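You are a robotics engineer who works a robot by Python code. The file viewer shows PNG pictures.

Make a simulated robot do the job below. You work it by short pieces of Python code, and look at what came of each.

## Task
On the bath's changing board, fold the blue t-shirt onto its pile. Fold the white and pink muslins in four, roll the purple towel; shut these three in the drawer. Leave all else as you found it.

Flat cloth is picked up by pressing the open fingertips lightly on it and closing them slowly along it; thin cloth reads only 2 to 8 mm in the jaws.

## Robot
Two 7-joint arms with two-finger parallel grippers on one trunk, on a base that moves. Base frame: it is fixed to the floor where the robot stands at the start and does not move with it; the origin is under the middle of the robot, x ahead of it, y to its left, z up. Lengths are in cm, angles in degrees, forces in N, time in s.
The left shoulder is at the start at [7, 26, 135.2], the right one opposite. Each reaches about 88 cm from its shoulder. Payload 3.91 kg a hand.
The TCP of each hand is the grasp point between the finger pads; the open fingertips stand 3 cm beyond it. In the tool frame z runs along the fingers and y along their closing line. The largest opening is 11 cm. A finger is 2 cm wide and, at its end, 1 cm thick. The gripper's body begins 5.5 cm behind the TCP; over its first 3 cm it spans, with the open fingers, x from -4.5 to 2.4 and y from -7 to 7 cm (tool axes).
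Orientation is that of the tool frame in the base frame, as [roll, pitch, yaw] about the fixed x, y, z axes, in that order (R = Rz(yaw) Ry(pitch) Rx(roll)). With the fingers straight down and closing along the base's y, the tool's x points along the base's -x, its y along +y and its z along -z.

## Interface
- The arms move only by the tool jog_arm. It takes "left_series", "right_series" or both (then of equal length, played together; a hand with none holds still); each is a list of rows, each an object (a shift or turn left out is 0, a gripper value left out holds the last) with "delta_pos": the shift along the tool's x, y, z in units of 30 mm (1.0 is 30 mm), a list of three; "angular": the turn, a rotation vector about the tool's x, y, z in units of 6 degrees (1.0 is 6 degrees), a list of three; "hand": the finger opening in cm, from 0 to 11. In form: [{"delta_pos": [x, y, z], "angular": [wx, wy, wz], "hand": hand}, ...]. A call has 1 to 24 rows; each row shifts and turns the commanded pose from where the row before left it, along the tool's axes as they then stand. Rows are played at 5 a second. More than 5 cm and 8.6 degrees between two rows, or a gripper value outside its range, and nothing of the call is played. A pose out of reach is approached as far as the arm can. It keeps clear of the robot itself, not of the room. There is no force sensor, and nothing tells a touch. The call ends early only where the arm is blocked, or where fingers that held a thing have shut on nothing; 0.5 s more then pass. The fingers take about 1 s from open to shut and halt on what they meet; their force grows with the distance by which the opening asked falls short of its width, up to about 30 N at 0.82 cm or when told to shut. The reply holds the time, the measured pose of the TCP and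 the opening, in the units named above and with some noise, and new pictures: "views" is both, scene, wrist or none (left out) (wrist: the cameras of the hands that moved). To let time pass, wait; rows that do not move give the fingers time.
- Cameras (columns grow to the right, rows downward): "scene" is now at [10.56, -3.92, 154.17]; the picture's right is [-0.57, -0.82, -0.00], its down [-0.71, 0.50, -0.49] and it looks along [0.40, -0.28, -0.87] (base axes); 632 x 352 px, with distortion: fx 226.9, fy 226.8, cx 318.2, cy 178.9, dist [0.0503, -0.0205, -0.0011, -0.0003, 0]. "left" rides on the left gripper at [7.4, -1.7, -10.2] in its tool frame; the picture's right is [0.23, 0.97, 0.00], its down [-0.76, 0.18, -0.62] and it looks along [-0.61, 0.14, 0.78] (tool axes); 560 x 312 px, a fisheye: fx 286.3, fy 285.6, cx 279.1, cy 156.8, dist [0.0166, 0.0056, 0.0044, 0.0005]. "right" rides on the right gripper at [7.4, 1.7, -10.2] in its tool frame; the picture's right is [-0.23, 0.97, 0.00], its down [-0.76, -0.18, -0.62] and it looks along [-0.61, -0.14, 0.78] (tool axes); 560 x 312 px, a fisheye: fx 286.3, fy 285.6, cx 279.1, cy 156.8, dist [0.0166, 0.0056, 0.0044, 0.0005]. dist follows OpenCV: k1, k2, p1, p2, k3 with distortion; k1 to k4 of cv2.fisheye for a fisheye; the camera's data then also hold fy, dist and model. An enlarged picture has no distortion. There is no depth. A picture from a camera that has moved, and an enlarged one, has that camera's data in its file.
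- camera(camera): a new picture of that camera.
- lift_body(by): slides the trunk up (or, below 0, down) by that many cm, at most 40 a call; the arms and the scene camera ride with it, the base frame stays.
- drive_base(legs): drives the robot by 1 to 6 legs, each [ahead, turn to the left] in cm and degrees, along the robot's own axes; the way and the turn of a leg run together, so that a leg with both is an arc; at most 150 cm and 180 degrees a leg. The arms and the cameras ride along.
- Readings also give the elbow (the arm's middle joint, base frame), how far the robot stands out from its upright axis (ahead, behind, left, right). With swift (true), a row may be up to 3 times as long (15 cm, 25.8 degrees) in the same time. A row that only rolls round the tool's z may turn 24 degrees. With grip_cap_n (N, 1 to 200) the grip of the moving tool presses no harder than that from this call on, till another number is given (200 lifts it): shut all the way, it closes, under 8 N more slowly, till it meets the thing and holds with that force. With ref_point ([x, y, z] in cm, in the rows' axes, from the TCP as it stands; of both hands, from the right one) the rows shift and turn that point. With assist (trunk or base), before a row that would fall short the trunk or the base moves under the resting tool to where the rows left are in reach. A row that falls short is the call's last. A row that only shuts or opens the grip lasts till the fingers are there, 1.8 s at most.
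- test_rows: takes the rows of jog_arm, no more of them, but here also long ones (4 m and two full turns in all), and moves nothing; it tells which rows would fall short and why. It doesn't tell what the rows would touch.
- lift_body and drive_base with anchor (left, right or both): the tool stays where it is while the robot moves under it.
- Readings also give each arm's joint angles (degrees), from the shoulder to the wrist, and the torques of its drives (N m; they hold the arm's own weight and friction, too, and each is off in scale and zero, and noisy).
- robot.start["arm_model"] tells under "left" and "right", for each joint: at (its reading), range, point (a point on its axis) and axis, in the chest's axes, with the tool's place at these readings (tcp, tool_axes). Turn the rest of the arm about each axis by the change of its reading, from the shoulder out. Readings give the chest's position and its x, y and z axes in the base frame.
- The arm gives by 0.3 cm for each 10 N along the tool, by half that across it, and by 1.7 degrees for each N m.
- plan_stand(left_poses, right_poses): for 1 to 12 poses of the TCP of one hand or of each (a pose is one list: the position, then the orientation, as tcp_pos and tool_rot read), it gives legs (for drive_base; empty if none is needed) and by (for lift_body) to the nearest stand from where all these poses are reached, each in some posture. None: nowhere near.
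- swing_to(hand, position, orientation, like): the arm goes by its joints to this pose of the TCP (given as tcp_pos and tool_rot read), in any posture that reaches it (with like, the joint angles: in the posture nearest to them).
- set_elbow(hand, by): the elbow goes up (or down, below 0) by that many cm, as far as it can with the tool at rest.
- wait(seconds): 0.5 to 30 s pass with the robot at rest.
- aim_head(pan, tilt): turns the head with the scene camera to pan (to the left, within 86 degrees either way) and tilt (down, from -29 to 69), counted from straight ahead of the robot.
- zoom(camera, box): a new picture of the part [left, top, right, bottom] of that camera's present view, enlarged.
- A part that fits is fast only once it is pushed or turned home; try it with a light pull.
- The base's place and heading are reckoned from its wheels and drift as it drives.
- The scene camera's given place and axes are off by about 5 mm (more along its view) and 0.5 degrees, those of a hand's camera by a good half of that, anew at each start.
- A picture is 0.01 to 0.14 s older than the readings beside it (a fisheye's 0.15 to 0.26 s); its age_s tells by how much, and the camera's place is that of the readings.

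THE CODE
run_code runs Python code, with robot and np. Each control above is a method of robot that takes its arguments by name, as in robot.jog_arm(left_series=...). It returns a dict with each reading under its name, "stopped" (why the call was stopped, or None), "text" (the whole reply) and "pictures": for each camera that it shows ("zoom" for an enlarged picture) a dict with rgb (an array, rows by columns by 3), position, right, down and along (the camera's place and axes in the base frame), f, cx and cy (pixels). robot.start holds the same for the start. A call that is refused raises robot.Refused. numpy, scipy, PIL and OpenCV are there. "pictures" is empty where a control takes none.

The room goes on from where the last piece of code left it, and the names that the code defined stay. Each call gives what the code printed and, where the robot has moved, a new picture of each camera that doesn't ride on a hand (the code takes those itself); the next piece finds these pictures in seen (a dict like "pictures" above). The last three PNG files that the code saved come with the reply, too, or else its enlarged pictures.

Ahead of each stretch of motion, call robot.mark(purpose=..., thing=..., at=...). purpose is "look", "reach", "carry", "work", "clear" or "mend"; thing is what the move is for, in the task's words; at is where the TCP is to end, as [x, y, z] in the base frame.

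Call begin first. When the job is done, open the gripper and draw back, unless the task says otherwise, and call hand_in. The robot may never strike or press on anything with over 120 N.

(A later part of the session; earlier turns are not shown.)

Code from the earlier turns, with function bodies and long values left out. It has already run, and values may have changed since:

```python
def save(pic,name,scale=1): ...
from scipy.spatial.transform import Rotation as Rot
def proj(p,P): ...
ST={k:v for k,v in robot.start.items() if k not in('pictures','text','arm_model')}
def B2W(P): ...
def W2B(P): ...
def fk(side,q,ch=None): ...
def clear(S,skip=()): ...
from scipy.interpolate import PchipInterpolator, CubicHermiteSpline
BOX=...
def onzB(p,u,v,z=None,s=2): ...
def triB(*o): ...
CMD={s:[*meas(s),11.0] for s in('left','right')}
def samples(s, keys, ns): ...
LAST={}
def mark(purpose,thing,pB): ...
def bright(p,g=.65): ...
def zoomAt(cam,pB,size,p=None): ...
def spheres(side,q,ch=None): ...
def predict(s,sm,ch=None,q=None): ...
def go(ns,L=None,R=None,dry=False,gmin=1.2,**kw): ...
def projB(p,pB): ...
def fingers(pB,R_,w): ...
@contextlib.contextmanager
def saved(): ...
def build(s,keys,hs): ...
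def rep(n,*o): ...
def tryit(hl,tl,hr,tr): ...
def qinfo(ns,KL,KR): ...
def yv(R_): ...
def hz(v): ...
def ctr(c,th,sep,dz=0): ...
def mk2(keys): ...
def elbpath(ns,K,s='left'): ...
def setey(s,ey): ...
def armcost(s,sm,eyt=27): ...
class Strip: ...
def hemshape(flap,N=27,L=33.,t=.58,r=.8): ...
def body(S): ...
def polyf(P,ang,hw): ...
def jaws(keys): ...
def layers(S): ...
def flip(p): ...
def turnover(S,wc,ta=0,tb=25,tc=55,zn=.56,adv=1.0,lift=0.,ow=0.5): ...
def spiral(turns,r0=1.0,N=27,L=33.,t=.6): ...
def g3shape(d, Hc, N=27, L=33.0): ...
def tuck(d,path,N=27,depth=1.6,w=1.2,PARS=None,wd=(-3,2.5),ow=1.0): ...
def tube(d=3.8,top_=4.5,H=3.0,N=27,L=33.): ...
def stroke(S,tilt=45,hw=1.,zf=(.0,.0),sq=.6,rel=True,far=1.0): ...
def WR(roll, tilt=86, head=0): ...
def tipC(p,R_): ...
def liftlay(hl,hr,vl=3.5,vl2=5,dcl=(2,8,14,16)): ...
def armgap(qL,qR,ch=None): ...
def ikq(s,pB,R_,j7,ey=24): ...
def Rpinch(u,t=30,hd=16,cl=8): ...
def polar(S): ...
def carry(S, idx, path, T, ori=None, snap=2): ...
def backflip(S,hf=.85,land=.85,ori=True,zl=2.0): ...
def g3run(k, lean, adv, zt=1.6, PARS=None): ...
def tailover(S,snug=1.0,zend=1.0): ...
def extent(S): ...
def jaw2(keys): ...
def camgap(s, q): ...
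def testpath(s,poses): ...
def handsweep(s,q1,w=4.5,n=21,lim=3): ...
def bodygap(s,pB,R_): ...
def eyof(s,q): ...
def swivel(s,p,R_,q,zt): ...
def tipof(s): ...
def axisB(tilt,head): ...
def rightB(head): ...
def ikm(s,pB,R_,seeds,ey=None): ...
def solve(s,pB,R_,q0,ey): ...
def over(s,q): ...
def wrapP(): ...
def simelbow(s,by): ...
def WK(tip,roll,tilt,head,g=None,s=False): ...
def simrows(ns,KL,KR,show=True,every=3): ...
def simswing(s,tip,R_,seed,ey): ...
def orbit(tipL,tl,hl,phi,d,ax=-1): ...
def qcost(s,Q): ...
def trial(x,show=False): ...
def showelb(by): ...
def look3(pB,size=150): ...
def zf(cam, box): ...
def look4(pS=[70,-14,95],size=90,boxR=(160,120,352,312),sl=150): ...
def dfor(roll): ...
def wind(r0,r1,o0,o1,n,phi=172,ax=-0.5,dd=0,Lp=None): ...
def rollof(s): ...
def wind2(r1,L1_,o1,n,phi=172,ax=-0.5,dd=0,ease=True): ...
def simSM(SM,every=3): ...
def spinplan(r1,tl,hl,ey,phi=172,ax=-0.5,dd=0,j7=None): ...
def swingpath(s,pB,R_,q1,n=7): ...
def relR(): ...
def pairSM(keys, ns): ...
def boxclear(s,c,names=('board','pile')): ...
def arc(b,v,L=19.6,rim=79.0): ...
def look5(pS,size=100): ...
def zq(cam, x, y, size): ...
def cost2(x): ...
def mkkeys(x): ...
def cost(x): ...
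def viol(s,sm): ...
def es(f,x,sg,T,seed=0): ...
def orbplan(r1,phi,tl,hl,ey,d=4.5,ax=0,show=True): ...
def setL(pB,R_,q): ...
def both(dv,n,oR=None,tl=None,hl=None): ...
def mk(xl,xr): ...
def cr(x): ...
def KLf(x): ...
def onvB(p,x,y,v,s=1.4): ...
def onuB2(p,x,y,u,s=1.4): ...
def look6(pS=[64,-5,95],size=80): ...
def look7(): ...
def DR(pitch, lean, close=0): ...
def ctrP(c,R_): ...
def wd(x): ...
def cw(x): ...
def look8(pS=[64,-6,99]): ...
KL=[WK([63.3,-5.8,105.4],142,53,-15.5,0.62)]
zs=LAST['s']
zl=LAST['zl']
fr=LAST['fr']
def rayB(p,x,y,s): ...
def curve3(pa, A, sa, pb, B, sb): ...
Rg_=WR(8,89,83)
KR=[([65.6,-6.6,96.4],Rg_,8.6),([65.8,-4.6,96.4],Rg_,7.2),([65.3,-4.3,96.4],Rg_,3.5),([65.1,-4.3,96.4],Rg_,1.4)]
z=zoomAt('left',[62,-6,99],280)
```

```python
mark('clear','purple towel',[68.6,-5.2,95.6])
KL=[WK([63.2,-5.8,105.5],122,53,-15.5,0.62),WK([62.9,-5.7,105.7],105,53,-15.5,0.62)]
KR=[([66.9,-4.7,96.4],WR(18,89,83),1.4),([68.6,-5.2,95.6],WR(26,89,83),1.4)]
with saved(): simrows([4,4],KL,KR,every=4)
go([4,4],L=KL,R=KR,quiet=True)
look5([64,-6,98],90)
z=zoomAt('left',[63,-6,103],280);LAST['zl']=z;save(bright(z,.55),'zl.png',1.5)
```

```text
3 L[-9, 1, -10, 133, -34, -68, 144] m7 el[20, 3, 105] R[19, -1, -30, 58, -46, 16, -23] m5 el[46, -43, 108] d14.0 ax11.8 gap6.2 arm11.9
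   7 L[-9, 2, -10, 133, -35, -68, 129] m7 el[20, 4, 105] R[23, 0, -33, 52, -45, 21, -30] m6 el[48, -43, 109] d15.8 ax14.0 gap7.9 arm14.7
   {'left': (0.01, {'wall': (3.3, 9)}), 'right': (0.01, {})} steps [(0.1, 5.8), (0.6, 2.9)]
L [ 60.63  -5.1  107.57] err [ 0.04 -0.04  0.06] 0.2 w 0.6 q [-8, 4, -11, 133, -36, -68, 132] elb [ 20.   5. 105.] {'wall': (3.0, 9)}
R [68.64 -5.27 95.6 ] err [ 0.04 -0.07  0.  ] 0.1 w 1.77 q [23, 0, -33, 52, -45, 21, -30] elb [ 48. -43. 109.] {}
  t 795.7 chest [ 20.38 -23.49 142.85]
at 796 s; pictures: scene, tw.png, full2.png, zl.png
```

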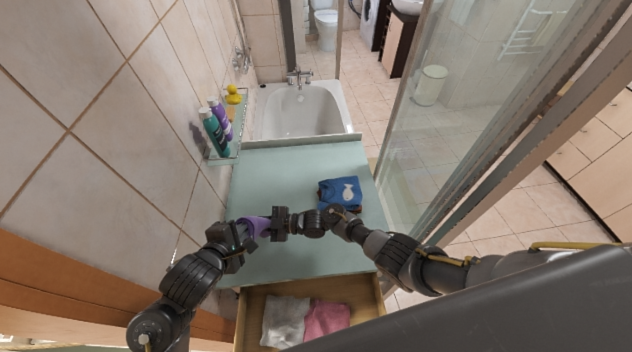

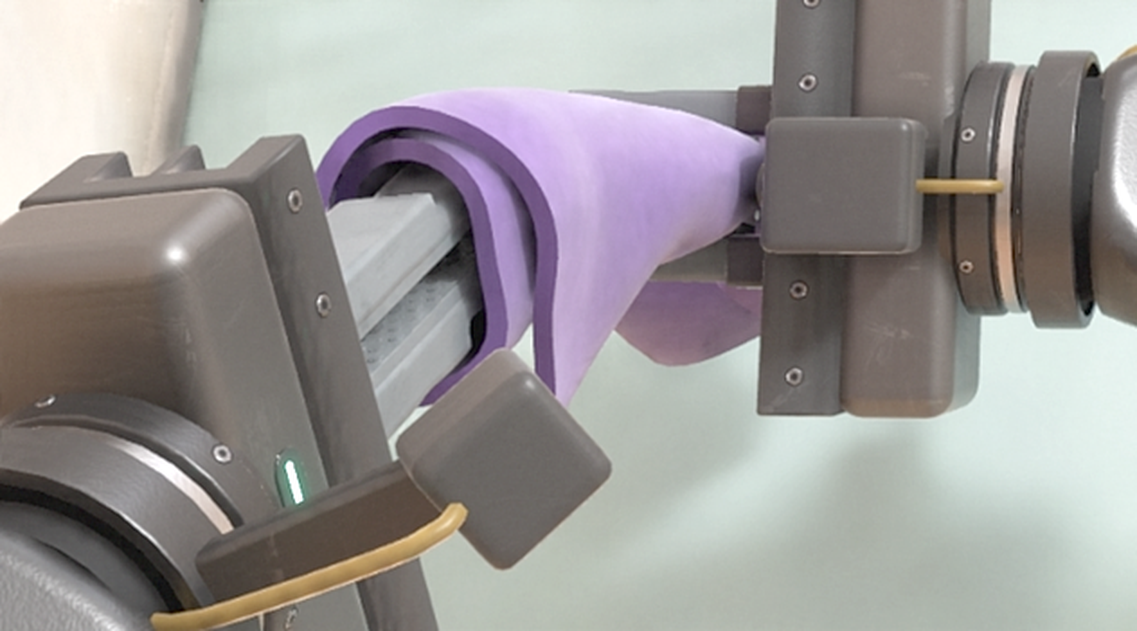

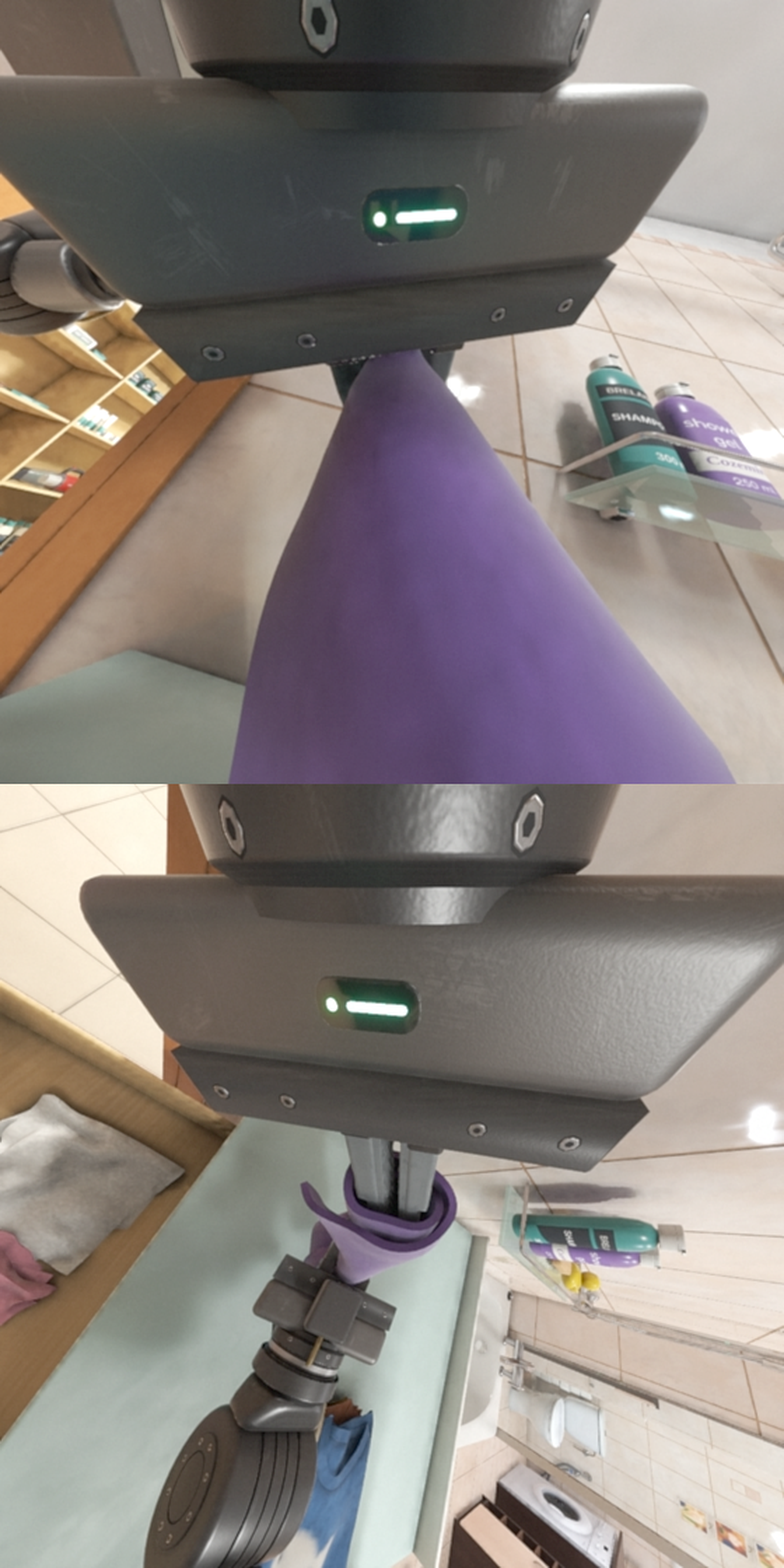

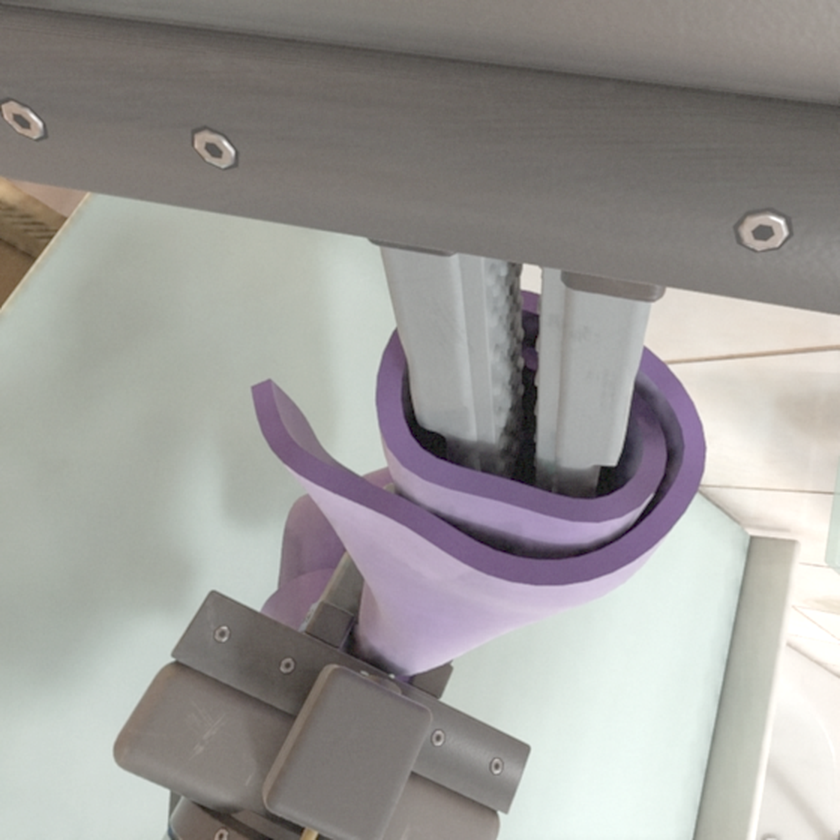

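```python
mark('clear','purple towel',[66.2,-4.9,92.3])
KL=[WK([62.3,-5.55,106.2],105,53,-15.5,0.62),WK([61.8,-5.4,106.6],105,53,-15.5,0.62)]
KR=[([68.0,-5.2,94.0],WR(15,89,83),1.4),([66.2,-4.9,92.3],WR(3,89,83),1.4)]
with saved(): simrows([4,5],KL,KR,every=4)
go([4,5],L=KL,R=KR,quiet=True)
look5([64,-6,98],90)
z=zoomAt('left',[63,-6,103],280);LAST['zl']=z;save(bright(z,.55),'zl.png',1.5)
```

```text
3 L[-8, 6, -12, 135, -37, -69, 135] m9 el[20, 6, 105] R[23, -1, -32, 46, -47, 23, -24] m6 el[48, -42, 109] d17.5 ax15.3 gap8.0 arm15.7
   7 L[-7, 8, -14, 136, -38, -70, 139] m11 el[20, 8, 105] R[22, -3, -30, 42, -49, 24, -18] m4 el[48, -42, 109] d18.5 ax15.6 gap8.0 arm16.0
   8 L[-7, 9, -14, 136, -38, -70, 140] m11 el[20, 8, 105] R[22, -3, -30, 42, -49, 24, -17] m4 el[48, -41, 109] d18.7 ax15.6 gap8.0 arm16.0
   {'left': (0.01, {'wall': (2.0, 9)}), 'right': (0.01, {'board': (2.7, 15)})} steps [(0.2, 0.0), (0.6, 3.2)]
L [ 59.46  -4.76 108.42] err [-0.03 -0.    0.01] 0.4 w 0.6 q [-6, 10, -15, 136, -39, -70, 143] elb [ 21.   9. 105.] {'wall': (1.6, 9)}
R [66.19 -4.88 92.25] err [-0.01  0.02 -0.05] 0.3 w 1.54 q [22, -3, -30, 42, -49, 24, -17] elb [ 48. -41. 109.] {'board': (2.6, 15)}
  t 798.5 chest [ 20.42 -23.43 142.85]
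at 799 s; pictures: scene, tw.png, full2.png, zl.png
```

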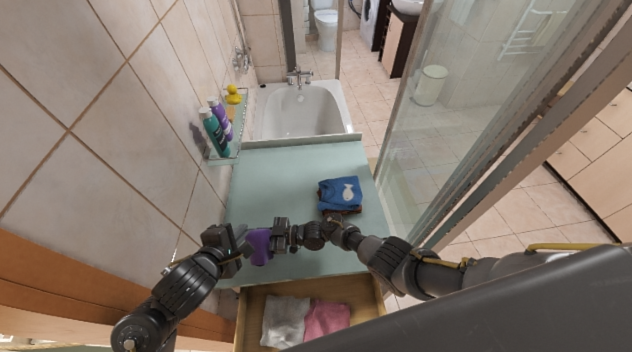

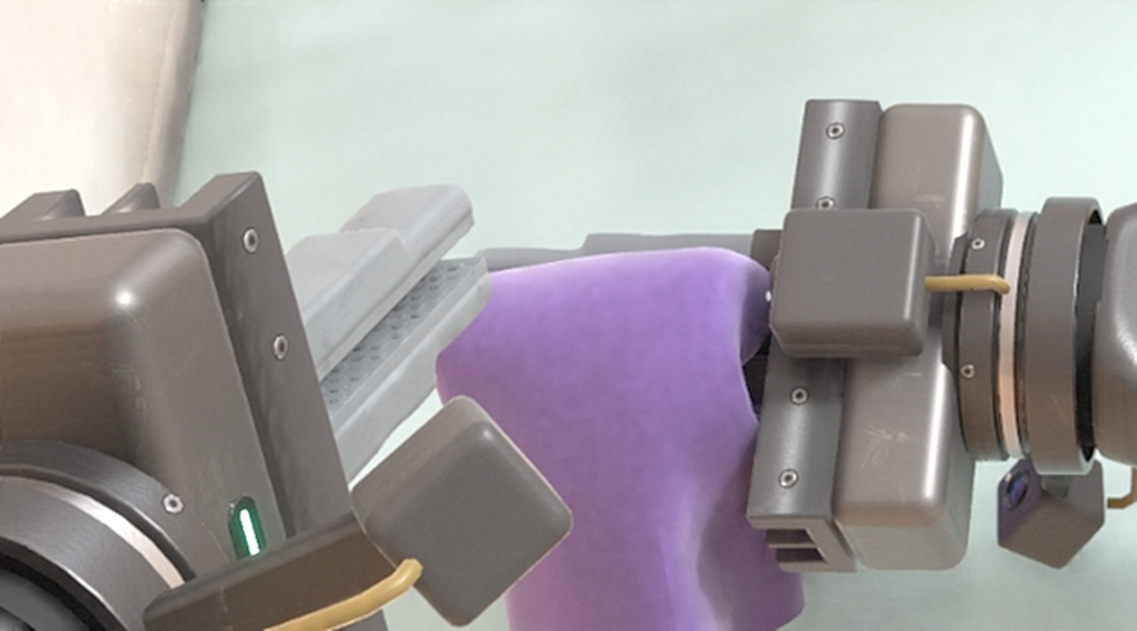

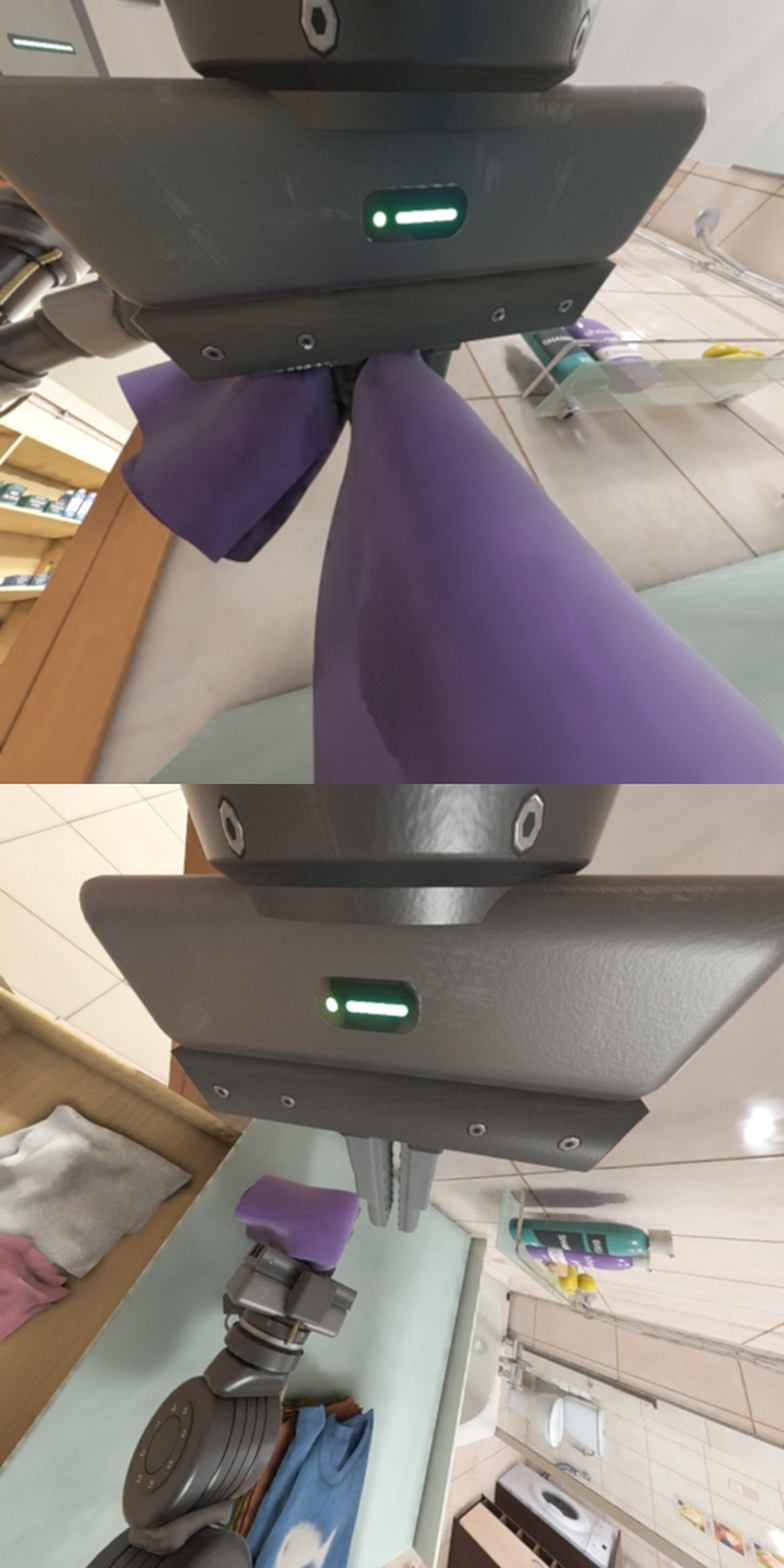

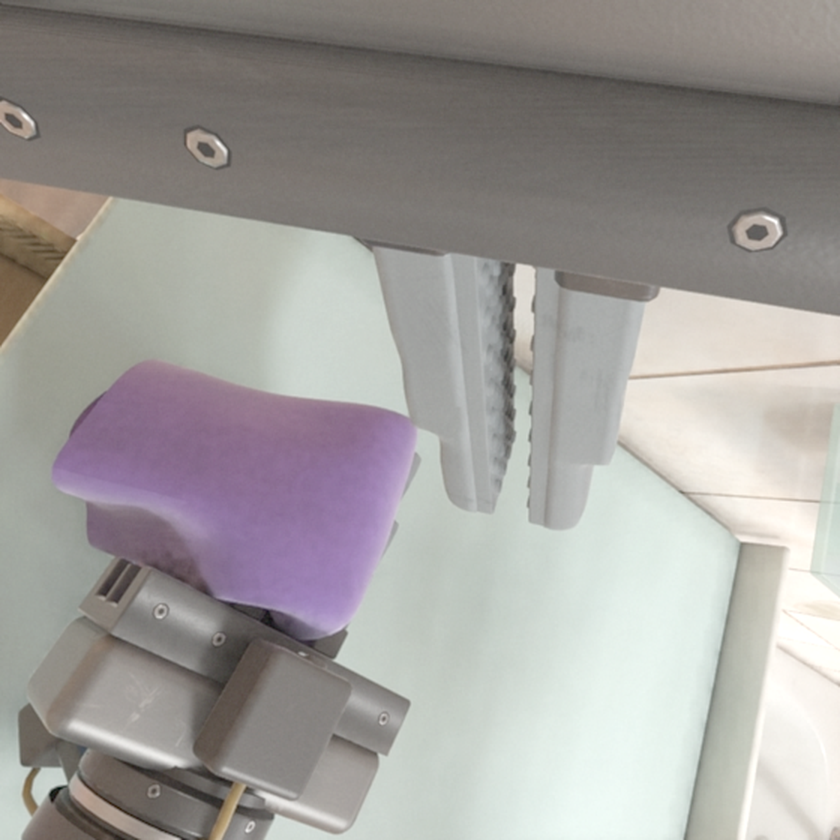

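```python
def CK(c,R_,g=None): return (ctrP(c,R_),R_,g)
print(W2B(CMD['right'][0]-1.6*CMD['right'][1][:,2]).round(1))
with saved():
    simrows([7,8,8,8],None,[CK([66,-14,94.5],WR(0,55,83),1.3),CK([63,-25,94],DR(15,20,60)),CK([54,-34,92],DR(28,5,25)),CK([46,-39,88],DR(28,0,0))],every=3)
```

```text
[66.  -6.5 92.3]
   2 L R[15, 1, -25, 63, -49, 1, -8] m6 el[44, -45, 107] d18.5 ax16.1 gap8.0 arm15.6
   5 L R[14, 5, -25, 80, -53, -21, 6] m8 el[44, -48, 107] d19.1 ax17.1 gap8.0 arm15.6
   8 L R[20, 7, -27, 85, -69, -43, 32] m10 el[47, -48, 108] d21.3 ax18.2 gap8.0 arm16.0
  11 L R[50, 13, -72, 78, -81, -24, 86] m18 el[62, -48, 120] d24.8 ax18.4 gap8.0 arm15.4
  14 L R[62, 8, -94, 68, -83, 0, 102] m16 el[65, -44, 125] d28.3 ax17.8 gap8.0 arm17.3
  17 L R[61, 13, -97, 76, -83, 1, 117] m18 el[65, -48, 124] d31.5 ax16.6 gap8.0 arm18.4
  20 L R[58, 18, -97, 87, -83, -4, 138] m21 el[64, -51, 123] d35.1 ax14.9 gap8.0 arm18.4
  23 L R[54, 22, -97, 93, -83, -8, 151] m23 el[63, -54, 121] d38.3 ax13.3 gap8.0 arm19.5
  26 L R[49, 27, -96, 98, -79, -12, 161] m25 el[60, -57, 120] d41.8 ax12.1 gap8.0 arm21.8
  29 L R[45, 31, -96, 102, -74, -16, 166] m27 el[58, -60, 118] d44.6 ax11.2 gap8.0 arm24.4
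  30 L R[44, 32, -96, 102, -73, -17, 166] m27 el[58, -61, 118] d45.1 ax11.0 gap8.0 arm24.9
   {'left': (0.0, {'wall': (2.0, 9)}), 'right': (0.0, {'post': (-6.0, 4), 'glass': (-6.0, 5), 'board': (3.4, 15)})} steps [(0.0, 0.0), (1.8, 11.5)]
at 799 s; pictures: none, as the robot has not moved
```

```python
print(BOX)
seed=[-25,5,-10,95,0,-70,0]
for c,pt,ln in [([45,-38,88],-20,0),([45,-38,87],-10,0),([45,-38,86],0,0),([44,-39.5,80],0,0),([44,-39.5,79],12,0),([44,-40,73],0,0),([44,-40,73],0,-15),([44,-40,73],0,15)]:
    for ey in (26,32,38):
        R_=DR(pt,ln,0);q,e=solve('right',ctrP(c,R_),R_,seed,ey)
        print(c,pt,ln,ey,q.round(0).astype(int).tolist(),round(e,1),'m',eyof('right',q),'el',W2B(fk('right',q)[2][3]).round(0),{k:v for k,v in clear(spheres('right',q)).items() if v[0]<3})
```

```text
{'wall': ([41, 11.8, 0], [200, 28, 250]), 'post': ([52.4, -58.5, 0], [56, -54.8, 250]), 'glass': ([56, -58, 0], [100, -54.3, 250]), 'board': ([54.7, -53.5, 77], [120, 11.5, 79.7]), 'pile': ([75.5, -45, 79], [92.5, -26, 88]), 'shelf': ([91, 0.5, 99], [135, 12, 104.5]), 'rail': ([120, -54, 79], [122, 12, 85]), 'bottles': ([93, 3, 99], [115, 12, 121]), 'dfront': ([28, -47.6, 65], [30.7, 6, 76.5]), 'dleft': ([30, 2.6, 65], [56, 3.9, 75.3]), 'dright': ([30, -45.5, 65], [56, -44.2, 75.3]), 'dfloor': ([30, -45, 64], [62, 3.5, 68.0]), 'bath': ([55.7, -53.5, 0], [120, 11.5, 64])}
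[45, -38, 88] -20 0 26 [-32, 3, -32, 118, 58, -59, -21] 0.0 m 6.3 el [ 14. -51. 109.] {}
[45, -38, 88] -20 0 32 [-25, 13, -47, 117, 70, -62, -14] 0.0 m 12.3 el [ 19. -56. 108.] {}
[45, -38, 88] -20 0 38 [-10, 23, -72, 116, 87, -68, -4] 0.0 m 18.3 el [ 29. -61. 107.] {}
[45, -38, 87] -10 0 26 [-24, 3, -35, 115, 78, -71, -35] 0.0 m 6.3 el [ 19. -50. 107.] {}
[45, -38, 87] -10 0 32 [-18, 13, -49, 114, 83, -76, -23] 0.0 m 12.3 el [ 23. -55. 107.] {}
[45, -38, 87] -10 0 38 [-10, 23, -64, 115, 76, -80, 0] 0.0 m 18.3 el [ 29. -61. 107.] {}
[45, -38, 86] 0 0 26 [-21, 0, 0, 111, -71, -90, 81] 0.0 m 6.3 el [ 21. -50. 107.] {}
[45, -38, 86] 0 0 32 [-25, 11, -22, 115, -6, -88, 40] 0.0 m 12.3 el [ 20. -56. 108.] {}
[45, -38, 86] 0 0 38 [14, 22, -95, 105, 123, -105, -20] 0.1 m 17.8 el [ 42. -58. 108.] {}
[44, -39.5, 80] 0 0 26 [-27, 1, -18, 103, 27, -75, 0] 0.0 m 6.3 el [ 18. -50. 108.] {'dright': (0.1, 17)}
[44, -39.5, 80] 0 0 32 [-25, 11, -22, 103, 0, -76, 34] 0.0 m 12.3 el [ 20. -56. 108.] {'dright': (0.1, 17)}
[44, -39.5, 80] 0 0 38 [-18, 21, -29, 102, -33, -74, 76] 0.0 m 18.3 el [ 26. -61. 108.] {'dright': (0.1, 17)}
[44, -39.5, 79] 12 0 26 [-21, 0, -3, 97, -32, -87, 44] 0.0 m 6.2 el [ 21. -50. 106.] {'dright': (-0.8, 17)}
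[44, -39.5, 79] 12 0 32 [-11, 10, -11, 89, -81, -78, 102] 0.0 m 12.3 el [ 29. -54. 106.] {'dright': (-0.8, 17)}
[44, -39.5, 79] 12 0 38 [-2, 21, -34, 90, -79, -65, 121] 0.0 m 18.3 el [ 35. -59. 107.] {'dright': (-0.8, 17)}
[44, -40, 73] 0 0 26 [-23, 1, -13, 87, 9, -63, 14] 0.0 m 6.3 el [ 20. -50. 107.] {'dright': (-1.0, 17), 'dfloor': (0.4, 16)}
[44, -40, 73] 0 0 32 [-20, 11, -24, 87, -3, -64, 39] 0.0 m 12.3 el [ 23. -56. 107.] {'dright': (-1.0, 17), 'dfloor': (0.4, 16)}
[44, -40, 73] 0 0 38 [-13, 21, -39, 86, -17, -62, 68] 0.0 m 18.3 el [ 28. -61. 107.] {'dright': (-1.0, 17), 'dfloor': (0.4, 16)}
[44, -40, 73] 0 -15 26 [-16, 3, -35, 78, 49, -67, -1] 0.0 m 6.3 el [ 24. -49. 106.] {'dright': (-0.4, 17), 'dfloor': (-1.0, 16)}
[44, -40, 73] 0 -15 32 [-12, 13, -47, 81, 32, -74, 28] 0.0 m 12.3 el [ 27. -55. 106.] {'dright': (-0.4, 17), 'dfloor': (-1.0, 16)}
[44, -40, 73] 0 -15 38 [0, 22, -59, 82, -25, -75, 92] 0.0 m 18.3 el [ 35. -59. 107.] {'dright': (-0.4, 17), 'dfloor': (-1.0, 16)}
[44, -40, 73] 0 15 26 [-24, 0, 6, 85, -31, -56, 32] 0.0 m 6.3 el [ 20. -50. 107.] {'dright': (-1.5, 17), 'dfloor': (-1.0, 17)}
[44, -40, 73] 0 15 32 [-22, 10, -8, 85, -33, -51, 49] 0.0 m 12.3 el [ 22. -56. 107.] {'dright': (-1.5, 17), 'dfloor': (-1.0, 17)}
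[44, -40, 73] 0 15 38 [-17, 21, -25, 85, -31, -45, 67] 0.0 m 18.3 el [ 26. -61. 108.] {'dright': (-1.5, 17), 'dfloor': (-1.0, 17)}
at 799 s; pictures: none, as the robot has not moved
```

```python
def jpath(s,qs,ns,gs=None):
    Q=np.vstack([ST[s+'_joint angles']]+[np.array(q,float) for q in qs]);T=np.concatenate([[0],np.cumsum(ns)])
    D=PchipInterpolator(T,Q).derivative()(T) if len(T)>2 else np.zeros_like(Q)
    D[0]=(Q[1]-Q[0])/ns[0]*.5;D[-1]=(Q[-1]-Q[-2])/ns[-1]*.4
    t=np.arange(1,T[-1]+1);Y=CubicHermiteSpline(T,Q,D)(t);g=np.interp(t,T,[CMD[s][2]]+list(gs if gs else [CMD[s][2]]*len(ns)))
    p0,R0=fk(s,Q[0])[:2];dp=CMD[s][0]-p0;dR=Rot.from_matrix(CMD[s][1]@R0.T).as_rotvec();out=[]
    for y,gg,tt in zip(Y,g,t):
        p,R_=fk(s,y)[:2];w=max(0,1-tt/4);out.append((p+dp*w,Rot.from_rotvec(dR*w).as_matrix()@R_,float(gg)))
    return out
def showroll(sm,every=2):
    Q,e,w=predict('right',sm)
    for i in list(range(0,len(sm),every))+[len(sm)-1]:
        p,R_,g=sm[i];c=W2B(p-1.6*R_[:,2]);x=W2B(R_[:,0]);y=W2B(R_[:,1])
        print('%2d c%s foot%s y%s z%s q%s m%.0f el%s'%(i,c.round(0).tolist(),x.round(2).tolist(),y.round(2).tolist(),W2B(R_[:,2]).round(2).tolist(),np.round(Q[i]).astype(int).tolist(),eyof('right',Q[i]),W2B(fk('right',Q[i])[2][3]).round(0).astype(int).tolist()))
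    print(round(e,2),w)
R_=DR(-12,25,0);qT,e=solve('right',ctrP([43,-31,85],R_),R_,[-25,5,-10,105,-20,-60,30],27);print(qT.round(0),e)
q0=np.array(ST['right_joint angles']);qm=(q0+qT)/2
print(W2B(fk('right',qm)[0]).round(1))
sm=jpath('right',[qT],[22],[1.25]);showroll(sm)
```

```text
[-33.   2. -10. 111. -30. -55.  44.] 0.0004244885848064689
[ 55.8 -12.5  84. ]
 0 c[65.0, -7.0, 92.0] foot[0.02, -0.04, -1.0] y[-0.99, 0.12, -0.03] z[0.13, 0.99, -0.04] q[21, -3, -29, 44, -49, 22, -16] m4 el[47, -42, 109]
 2 c[64.0, -7.0, 90.0] foot[-0.06, -0.09, -0.99] y[-0.99, 0.14, 0.05] z[0.14, 0.99, -0.09] q[17, -3, -27, 48, -48, 16, -13] m3 el[45, -42, 108]
 4 c[62.0, -8.0, 89.0] foot[-0.16, -0.14, -0.98] y[-0.97, 0.18, 0.14] z[0.16, 0.97, -0.17] q[12, -3, -24, 54, -47, 9, -8] m3 el[42, -43, 107]
 6 c[60.0, -9.0, 87.0] foot[-0.29, -0.2, -0.93] y[-0.94, 0.25, 0.24] z[0.18, 0.95, -0.26] q[6, -3, -22, 61, -45, 0, -2] m3 el[38, -44, 106]
 8 c[58.0, -11.0, 86.0] foot[-0.44, -0.25, -0.86] y[-0.88, 0.34, 0.34] z[0.21, 0.91, -0.37] q[0, -2, -19, 69, -43, -9, 5] m4 el[34, -45, 105]
10 c[55.0, -14.0, 85.0] foot[-0.58, -0.27, -0.77] y[-0.78, 0.45, 0.43] z[0.23, 0.85, -0.48] q[-7, -2, -16, 77, -41, -18, 12] m4 el[30, -46, 105]
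12 c[53.0, -17.0, 84.0] foot[-0.71, -0.27, -0.65] y[-0.66, 0.58, 0.49] z[0.24, 0.77, -0.59] q[-13, -2, -14, 85, -39, -27, 19] m4 el[26, -47, 105]
14 c[50.0, -21.0, 84.0] foot[-0.82, -0.23, -0.52] y[-0.51, 0.69, 0.51] z[0.25, 0.68, -0.69] q[-19, -2, -12, 92, -37, -35, 25] m5 el[22, -48, 106]
16 c[48.0, -25.0, 84.0] foot[-0.9, -0.16, -0.4] y[-0.36, 0.79, 0.5] z[0.24, 0.59, -0.77] q[-25, -2, -9, 99, -35, -43, 31] m5 el[19, -49, 107]
18 c[45.0, -28.0, 84.0] foot[-0.95, -0.09, -0.3] y[-0.23, 0.85, 0.47] z[0.22, 0.51, -0.83] q[-29, -2, -7, 105, -34, -49, 35] m5 el[16, -49, 108]
20 c[44.0, -30.0, 85.0] foot[-0.97, -0.02, -0.23] y[-0.12, 0.89, 0.43] z[0.2, 0.45, -0.87] q[-33, -2, -6, 109, -33, -54, 39] m5 el[14, -49, 109]
21 c[43.0, -31.0, 85.0] foot[-0.98, -0.0, -0.21] y[-0.09, 0.91, 0.41] z[0.19, 0.42, -0.89] q[-34, -2, -5, 111, -32, -56, 40] m5 el[13, -49, 110]
0.0 {'board': (1.0, 15)}
at 799 s; pictures: none, as the robot has not moved
```

```python
Ra,Rb_=sm[8][1],sm[14][1];RT=DR(-12,25,0)
KR=[CK([59,-11,93.5],Ra,1.25),CK([49,-22,91],Rb_),CK([43,-31,85.5],RT)]
sm2=samples('right',KR,[8,7,8]);showroll(sm2,3)
with saved(): simrows([8,7,8],None,KR,every=6)
```

```text
0 c[65.0, -7.0, 92.0] foot[0.01, -0.05, -1.0] y[-0.99, 0.13, -0.02] z[0.13, 0.99, -0.04] q[19, -3, -27, 48, -49, 19, -15] m4 el[46, -42, 108]
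 3 c[63.0, -8.0, 93.0] foot[-0.16, -0.14, -0.98] y[-0.97, 0.2, 0.13] z[0.17, 0.97, -0.17] q[9, -2, -21, 66, -48, 1, -2] m4 el[40, -44, 106]
 6 c[60.0, -10.0, 93.0] foot[-0.37, -0.23, -0.9] y[-0.91, 0.3, 0.3] z[0.2, 0.93, -0.32] q[1, -2, -18, 82, -48, -16, 12] m4 el[35, -45, 105]
 9 c[56.0, -13.0, 93.0] foot[-0.56, -0.27, -0.78] y[-0.8, 0.43, 0.42] z[0.22, 0.86, -0.46] q[-7, -2, -16, 95, -47, -29, 24] m4 el[29, -46, 105]
12 c[52.0, -19.0, 92.0] foot[-0.74, -0.26, -0.62] y[-0.63, 0.6, 0.49] z[0.24, 0.76, -0.61] q[-17, 0, -14, 106, -46, -40, 33] m5 el[23, -48, 106]
15 c[48.0, -23.0, 90.0] foot[-0.86, -0.2, -0.47] y[-0.45, 0.73, 0.51] z[0.24, 0.65, -0.72] q[-25, 0, -11, 111, -44, -47, 40] m6 el[19, -50, 107]
18 c[45.0, -27.0, 88.0] foot[-0.94, -0.11, -0.33] y[-0.27, 0.84, 0.48] z[0.23, 0.53, -0.81] q[-30, 0, -8, 113, -39, -52, 41] m6 el[16, -50, 109]
21 c[43.0, -30.0, 86.0] foot[-0.97, -0.02, -0.23] y[-0.12, 0.9, 0.43] z[0.2, 0.44, -0.88] q[-33, -1, -6, 112, -33, -56, 42] m5 el[14, -50, 110]
22 c[43.0, -31.0, 86.0] foot[-0.98, 0.0, -0.21] y[-0.09, 0.91, 0.41] z[0.19, 0.42, -0.89] q[-34, -1, -6, 112, -32, -56, 42] m5 el[13, -50, 110]
0.0 {'board': (3.1, 15)}
   5 L R[4, -2, -19, 77, -48, -11, 7] m4 el[36, -44, 105] d17.3 ax12.9 gap8.0 arm12.6
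  11 L R[-14, -1, -14, 103, -47, -37, 31] m5 el[25, -48, 105] d21.5 ax9.9 gap8.0 arm14.7
  17 L R[-29, 0, -9, 113, -41, -51, 41] m6 el[17, -50, 108] d32.4 ax9.5 gap8.0 arm22.5
  22 L R[-34, -1, -6, 112, -32, -56, 42] m5 el[13, -50, 110] d39.8 ax10.4 gap8.0 arm27.3
   {'left': (0.0, {'wall': (2.0, 9)}), 'right': (0.0, {'board': (3.1, 15)})} steps [(0.0, 0.0), (2.5, 5.3)]
at 799 s; pictures: none, as the robot has not moved
```

```python
mark('carry','purple towel',KR[-1][0])
go([8,7,8],R=KR,quiet=True)
look5([44,-28,84],110)
```

```text
L [ 59.47  -4.75 108.4 ] err [-0.03  0.01 -0.01] 0.4 w 0.6 q [-6, 10, -15, 136, -39, -70, 143] elb [ 21.   9. 105.] {'wall': (1.6, 9)}
R [ 43.37 -30.3   84.06] err [ 0.07  0.02 -0.02] 0.1 w 1.45 q [-34, -2, -4, 112, -34, -56, 40] elb [ 13. -49. 110.] {}
  t 804.6 chest [ 20.43 -23.42 142.86]
at 805 s; pictures: scene, tw.png, full2.png
```

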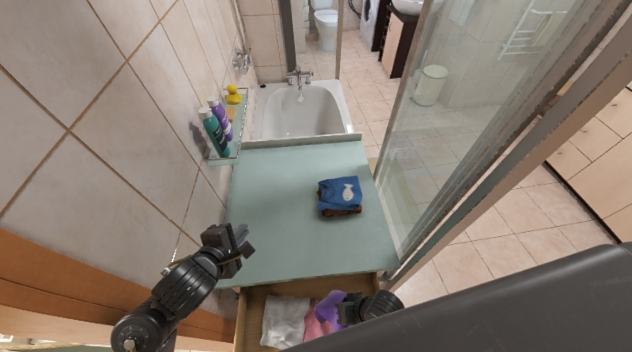

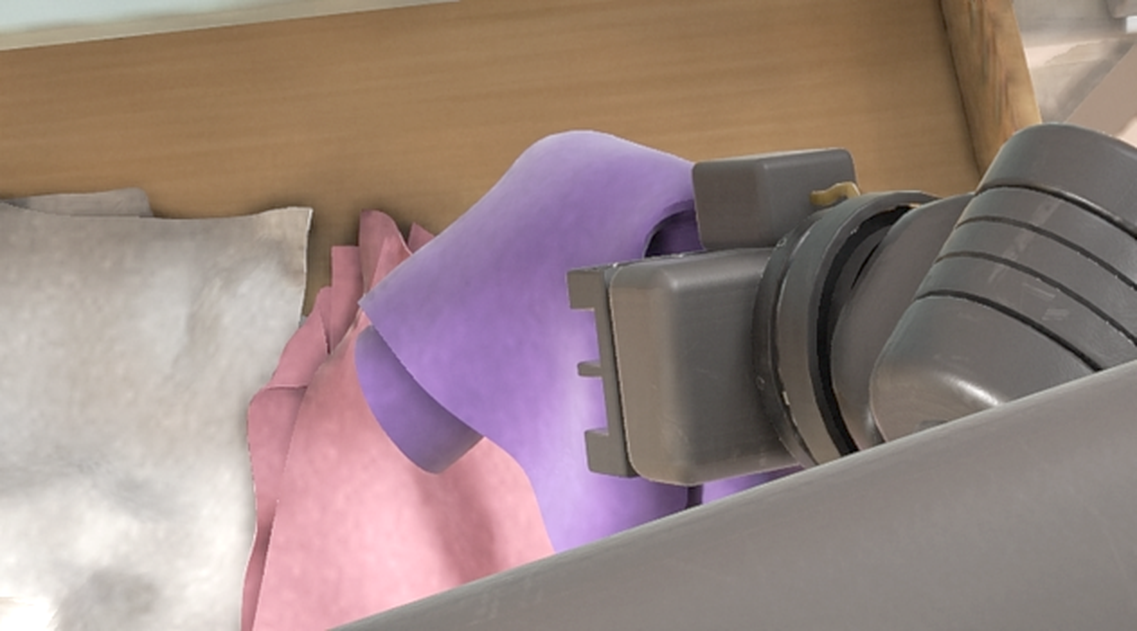

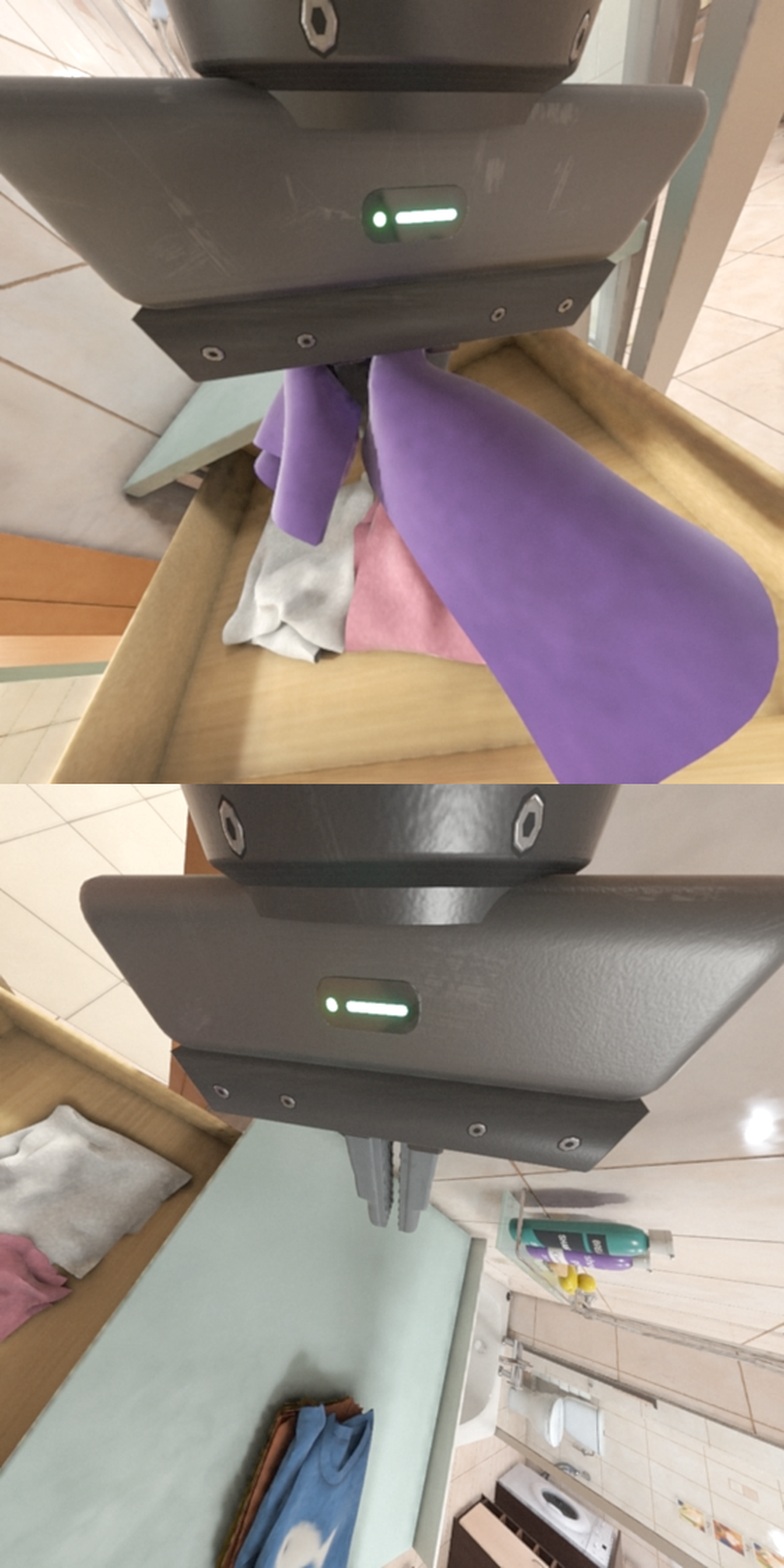

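```python
zs=LAST['s'];fr=LAST['fr']
print('outer corner',triB((zs,360,302,1.8),(fr,255,443,1.4)),'core',triB((zs,432,472,1.8),(fr,272,490,1.4)))
print('tail corner',[onzB(fr,320,545,zz,1.4).round(1).tolist() for zz in(74,77,80)],[onzB(fr,275,520,zz,1.4).round(1).tolist() for zz in(74,77,80)])
print('foot',[[onzB(fr,x,y,zz,1.4).round(1).tolist() for zz in(78,81,84)] for x,y in[(780,630),(660,784)]])
for tip,ro,ti,hd in [([42,-12,85],0,45,-55),([42,-12,85],0,55,-50),([42,-14,85],0,55,-60),([42,-14,85],20,55,-60)]:
    k=WK(tip,ro,ti,hd)
    for ey in (24,28):
        q,e=solve('left',k[0],k[1],[-30,3,5,115,-40,-30,40],ey)
        print(tip,ro,ti,hd,ey,q.round(0).astype(int).tolist(),round(e,1),'m',eyof('left',q),'el',W2B(fk('left',q)[2][3]).round(0),{k:v for k,v in clear(spheres('left',q)).items() if v[0]<4},armgap(q,ST['right_joint angles'])[0])
```

```text
outer corner (array([ 44.56, -21.81,  84.96]), array([0.46, 0.46])) core (array([ 40.59, -23.7 ,  84.61]), array([0.01, 0.01]))
tail corner [[41.8, -18.1, 74.0], [40.6, -20.6, 77.0], [39.3, -23.1, 80.0]] [[45.6, -12.1, 74.0], [43.7, -15.6, 77.0], [41.9, -19.0, 80.0]]
foot [[[33.4, -39.0, 78.0], [33.6, -37.8, 81.0], [33.8, -36.6, 84.0]], [[31.2, -33.8, 78.0], [31.8, -33.7, 81.0], [32.5, -33.6, 84.0]]]
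[42, -12, 85] 0 45 -55 24 [-30, -4, 9, 110, -66, -40, -13] 0.0 m 4.3 el [  7.  -1. 109.] {} 17.2
[42, -12, 85] 0 45 -55 28 [-31, 3, 1, 111, -58, -37, -10] 0.0 m 8.3 el [  6.   2. 109.] {} 17.2
[42, -12, 85] 0 55 -50 24 [-33, -4, 12, 104, -64, -25, -18] 0.0 m 4.3 el [  6.  -2. 109.] {} 18.0
[42, -12, 85] 0 55 -50 28 [-33, 3, 3, 105, -55, -22, -15] 0.0 m 8.3 el [  4.   2. 110.] {} 18.0
[42, -14, 85] 0 55 -60 24 [-28, -4, 13, 102, -74, -29, -18] 0.0 m 4.3 el [  9.  -1. 108.] {} 17.1
[42, -14, 85] 0 55 -60 28 [-28, 3, 4, 103, -65, -26, -15] 0.0 m 8.3 el [  7.   3. 108.] {} 17.1
[42, -14, 85] 20 55 -60 24 [-28, -4, 13, 102, -74, -29, 2] 0.0 m 4.3 el [  9.  -1. 108.] {} 16.6
[42, -14, 85] 20 55 -60 28 [-28, 3, 4, 103, -65, -26, 5] 0.0 m 8.3 el [  7.   3. 108.] {} 16.6
at 805 s; pictures: none, as the robot has not moved
```

```python
def TW(pitch,lean,tw):
    # DR(pitch,lean) twisted about the fingers; tw<0: clockwise from above
    return DR(pitch,lean,0)@Rot.from_euler('z',-tw,degrees=True).as_matrix()
KR=[CK([42.3,-30,86.5],TW(-7,26,-38),1.25),CK([41.5,-29.5,87],TW(-3,28,-75))]
showroll(samples('right',KR,[6,6]),2)
go([6,6],R=KR,dry=True)
```

```text
0 c[43.0, -31.0, 86.0] foot[-0.98, 0.07, -0.17] y[-0.01, 0.9, 0.43] z[0.18, 0.42, -0.89] q[-34, -4, -3, 112, -35, -58, 44] m4 el[13, -48, 110]
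 2 c[43.0, -31.0, 86.0] foot[-0.96, 0.26, -0.04] y[0.21, 0.87, 0.45] z[0.15, 0.43, -0.89] q[-34, -8, 1, 112, -41, -60, 57] m1 el[13, -46, 110]
 4 c[42.0, -30.0, 86.0] foot[-0.88, 0.47, 0.11] y[0.46, 0.77, 0.44] z[0.12, 0.43, -0.89] q[-33, -10, 4, 113, -47, -63, 75] m-0 el[13, -45, 110]
 6 c[42.0, -30.0, 87.0] foot[-0.74, 0.63, 0.23] y[0.67, 0.64, 0.39] z[0.1, 0.44, -0.89] q[-32, -10, 5, 113, -53, -64, 94] m-0 el[14, -45, 110]
 8 c[42.0, -30.0, 87.0] foot[-0.54, 0.77, 0.35] y[0.84, 0.46, 0.3] z[0.07, 0.45, -0.89] q[-31, -10, 6, 112, -59, -64, 115] m-0 el[14, -44, 109]
10 c[42.0, -30.0, 87.0] foot[-0.34, 0.84, 0.42] y[0.94, 0.28, 0.2] z[0.05, 0.47, -0.88] q[-30, -10, 8, 112, -65, -64, 131] m-0 el[15, -44, 109]
11 c[42.0, -30.0, 87.0] foot[-0.28, 0.85, 0.44] y[0.96, 0.23, 0.17] z[0.05, 0.47, -0.88] q[-30, -10, 8, 112, -66, -64, 136] m-0 el[15, -44, 109]
0.0 {}
rows 12 max step 0.3 cm 7.8 deg
  right q [-30, -10, 8, 112, -66, -64, 136] ikerr 0.00 dq 10 maxJ5 66 elb [ 15. -44. 109.] {}
  test: every row is in reach
at 805 s; pictures: scene
```

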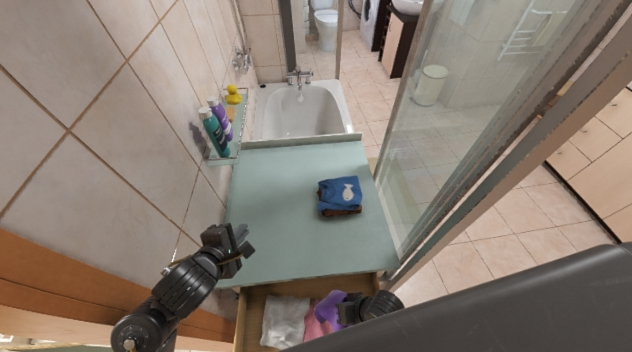

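```python
for by,pt,vv in [(0,-12,-36),(1,-10,-33),(2,-10,-33)]:
    with saved():
        print('---',by,pt,vv)
        if by: simelbow('right',by)
        KR=[CK([42.3,(vv-31)/2,86.8],TW(-11,25,-35),1.25),CK([41.5,vv,87.5],TW(pt,26,-70))]
        simrows([6,6],None,KR,every=4)
```

```text
--- 0 -12 -36
   3 L R[-35, -7, 4, 114, -44, -59, 64] m2 el[12, -47, 110] d40.4 ax9.8 gap8.0 arm28.3
   7 L R[-35, -10, 14, 116, -57, -58, 94] m0 el[12, -45, 111] d41.3 ax9.4 gap8.0 arm29.0
  11 L R[-35, -11, 19, 117, -64, -56, 117] m-0 el[12, -45, 111] d42.3 ax9.1 gap8.0 arm28.1
   {'left': (0.0, {'wall': (2.0, 9)}), 'right': (0.01, {})} steps [(0.0, 0.0), (0.6, 6.8)]
--- 1 -10 -33
  elbow [-35. -13.   7. 111. -39. -59.  30.] 0.0 [ 12. -43. 111.] m -1.9 clear 12.3 arm (27.4, 15, 11)
   3 L R[-35, -10, 5, 114, -42, -60, 59] m-0 el[12, -45, 111] d39.8 ax9.6 gap8.0 arm27.5
   7 L R[-35, -10, 8, 115, -50, -60, 91] m-0 el[12, -45, 111] d40.0 ax8.9 gap8.0 arm27.6
  11 L R[-35, -10, 11, 116, -57, -60, 117] m-0 el[12, -45, 111] d40.3 ax8.3 gap8.0 arm25.8
   {'left': (0.0, {'wall': (2.0, 9)}), 'right': (0.01, {})} steps [(0.0, 0.0), (0.3, 7.0)]
--- 2 -10 -33
  elbow [-34. -22.  16. 111. -43. -61.  22.] 0.0 [ 12. -38. 112.] m -6.8 clear 12.3 arm (27.4, 15, 11)
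   3 L R[-35, -10, 5, 114, -42, -60, 59] m-0 el[12, -45, 111] d39.8 ax9.6 gap8.0 arm27.5
   7 L R[-35, -10, 8, 115, -50, -60, 91] m-0 el[12, -45, 111] d40.0 ax8.9 gap8.0 arm27.6
  11 L R[-35, -10, 11, 116, -57, -60, 117] m-0 el[12, -45, 111] d40.3 ax8.3 gap8.0 arm25.8
   {'left': (0.0, {'wall': (2.0, 9)}), 'right': (0.01, {})} steps [(0.0, 0.0), (0.3, 7.0)]
at 805 s; pictures: none, as the robot has not moved
```

```python
for by,pt,vv in [(-.6,-8,-31),(-1,-8,-31),(-1.5,-6,-31)]:
    with saved():
        print('---',by,pt,vv)
        if by: simelbow('right',by)
        KR=[CK([42.3,(vv-31)/2,86.5],TW(-10,25,-35),1.25),CK([41.5,vv,87],TW(pt,26,-70))]
        simrows([6,6],None,KR,every=4)
        KR=[CK([42.5,-35,85],TW(-8,18,-35)),CK([43.5,-39,81],TW(-3,5,0))]
        simrows([6,7],None,KR,every=4)
```

```text
--- -0.6 -8 -31
  elbow [-31.   9. -17. 112. -26. -54.  51.] 0.0 [ 16. -56. 109.] m 11.5 clear 12.3 arm (27.4, 15, 11)
   3 L R[-33, 4, -11, 113, -33, -57, 71] m8 el[14, -53, 110] d39.5 ax9.6 gap8.0 arm27.0
   7 L R[-34, -3, -2, 114, -42, -60, 96] m4 el[13, -49, 110] d39.4 ax8.8 gap8.0 arm26.7
  11 L R[-35, -9, 5, 115, -51, -62, 117] m1 el[12, -46, 110] d39.4 ax8.1 gap8.0 arm24.5
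   {'left': (0.0, {'wall': (2.0, 9)}), 'right': (0.0, {})} steps [(0.0, 0.0), (0.2, 7.1)]
   3 L R[-35, -1, -2, 114, -38, -62, 93] m5 el[13, -50, 110] d41.9 ax10.1 gap8.0 arm28.2
   7 L R[-31, 8, -11, 112, -30, -66, 75] m11 el[16, -55, 109] d45.3 ax12.5 gap8.0 arm28.9
  11 L R[-25, 17, -23, 107, -23, -69, 63] m16 el[21, -60, 109] d49.0 ax15.0 gap8.0 arm29.5
  12 L R[-24, 19, -25, 106, -22, -70, 62] m17 el[22, -61, 109] d49.5 ax15.3 gap8.0 arm29.6
   {'left': (0.0, {'wall': (2.0, 9)}), 'right': (0.0, {})} steps [(0.0, 0.0), (1.0, 7.0)]
--- -1 -8 -31
  elbow [-27.  17. -27. 112. -20. -53.  59.] 0.01 [ 19. -60. 109.] m 16.1 clear 12.3 arm (27.4, 15, 11)
   3 L R[-30, 12, -21, 114, -27, -56, 79] m13 el[17, -58, 109] d39.5 ax9.6 gap8.0 arm27.0
   7 L R[-32, 6, -13, 115, -36, -58, 104] m10 el[15, -54, 109] d39.4 ax8.8 gap8.0 arm26.7
  11 L R[-33, 1, -6, 115, -44, -59, 126] m7 el[14, -52, 110] d39.4 ax8.1 gap8.0 arm24.5
   {'left': (0.0, {'wall': (2.0, 9)}), 'right': (0.0, {})} steps [(0.0, 0.0), (0.2, 7.1)]
   3 L R[-33, 8, -12, 114, -33, -60, 103] m11 el[15, -56, 110] d41.9 ax10.1 gap8.0 arm28.2
   7 L R[-28, 16, -19, 112, -30, -64, 86] m16 el[19, -59, 109] d45.3 ax12.5 gap8.0 arm28.9
  11 L R[-21, 22, -29, 107, -28, -68, 74] m19 el[24, -62, 109] d49.0 ax15.0 gap8.0 arm29.5
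  12 L R[-20, 23, -31, 106, -27, -69, 73] m20 el[25, -63, 109] d49.5 ax15.3 gap8.0 arm29.6
   {'left': (0.0, {'wall': (2.0, 9)}), 'right': (0.0, {})} steps [(0.0, 0.0), (1.0, 7.0)]
--- -1.5 -6 -31
  elbow [-27.  17. -27. 112. -21. -53.  59.] 0.03 [ 19. -60. 109.] m 16.1 clear 12.3 arm (27.4, 15, 11)
   3 L R[-30, 13, -21, 114, -27, -56, 79] m13 el[17, -58, 109] d39.5 ax9.6 gap8.0 arm27.0
   7 L R[-32, 6, -12, 115, -38, -59, 106] m10 el[15, -54, 109] d39.5 ax8.7 gap8.0 arm26.6
  11 L R[-32, 1, -5, 114, -50, -60, 132] m7 el[15, -51, 109] d39.5 ax8.0 gap8.0 arm24.3
   {'left': (0.0, {'wall': (2.0, 9)}), 'right': (0.0, {})} steps [(0.0, 0.0), (0.2, 7.3)]
   3 L R[-32, 8, -12, 114, -35, -60, 104] m11 el[15, -56, 110] d41.9 ax10.1 gap8.0 arm28.1
   7 L R[-28, 16, -19, 112, -30, -64, 86] m16 el[19, -60, 109] d45.3 ax12.5 gap8.0 arm28.9
  11 L R[-21, 22, -29, 107, -28, -68, 75] m19 el[24, -62, 109] d49.0 ax15.0 gap8.0 arm29.5
  12 L R[-20, 23, -31, 106, -27, -69, 73] m20 el[25, -63, 109] d49.5 ax15.3 gap8.0 arm29.6
   {'left': (0.0, {'wall': (2.0, 9)}), 'right': (0.0, {})} steps [(0.0, 0.0), (1.0, 7.2)]
at 805 s; pictures: none, as the robot has not moved
```

```python
p=robot.start['pictures']['scene'];im=np.ascontiguousarray(p['rgb'].copy())
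import cv2
im=cv2.resize(im,None,fx=2.2,fy=2.2,interpolation=cv2.INTER_CUBIC)
for P in ([20,-66,109],[30,-70,109],[45,-66,109],[20,-66,0],[30,-70,0],[45,-66,0],[54,-56,109],[54,-56,0]):
    x,y=proj(p,B2W(P))[0];cv2.circle(im,(int(x*2.2),int(y*2.2)),5,(255,0,0) if P[2] else (0,0,255),2);cv2.putText(im,str(P),(int(x*2.2)+6,int(y*2.2)),0,.45,(255,0,0) if P[2] else (0,0,255),1)
save(im,'st.png',1)
```

```text
at 805 s; pictures: st.png
```

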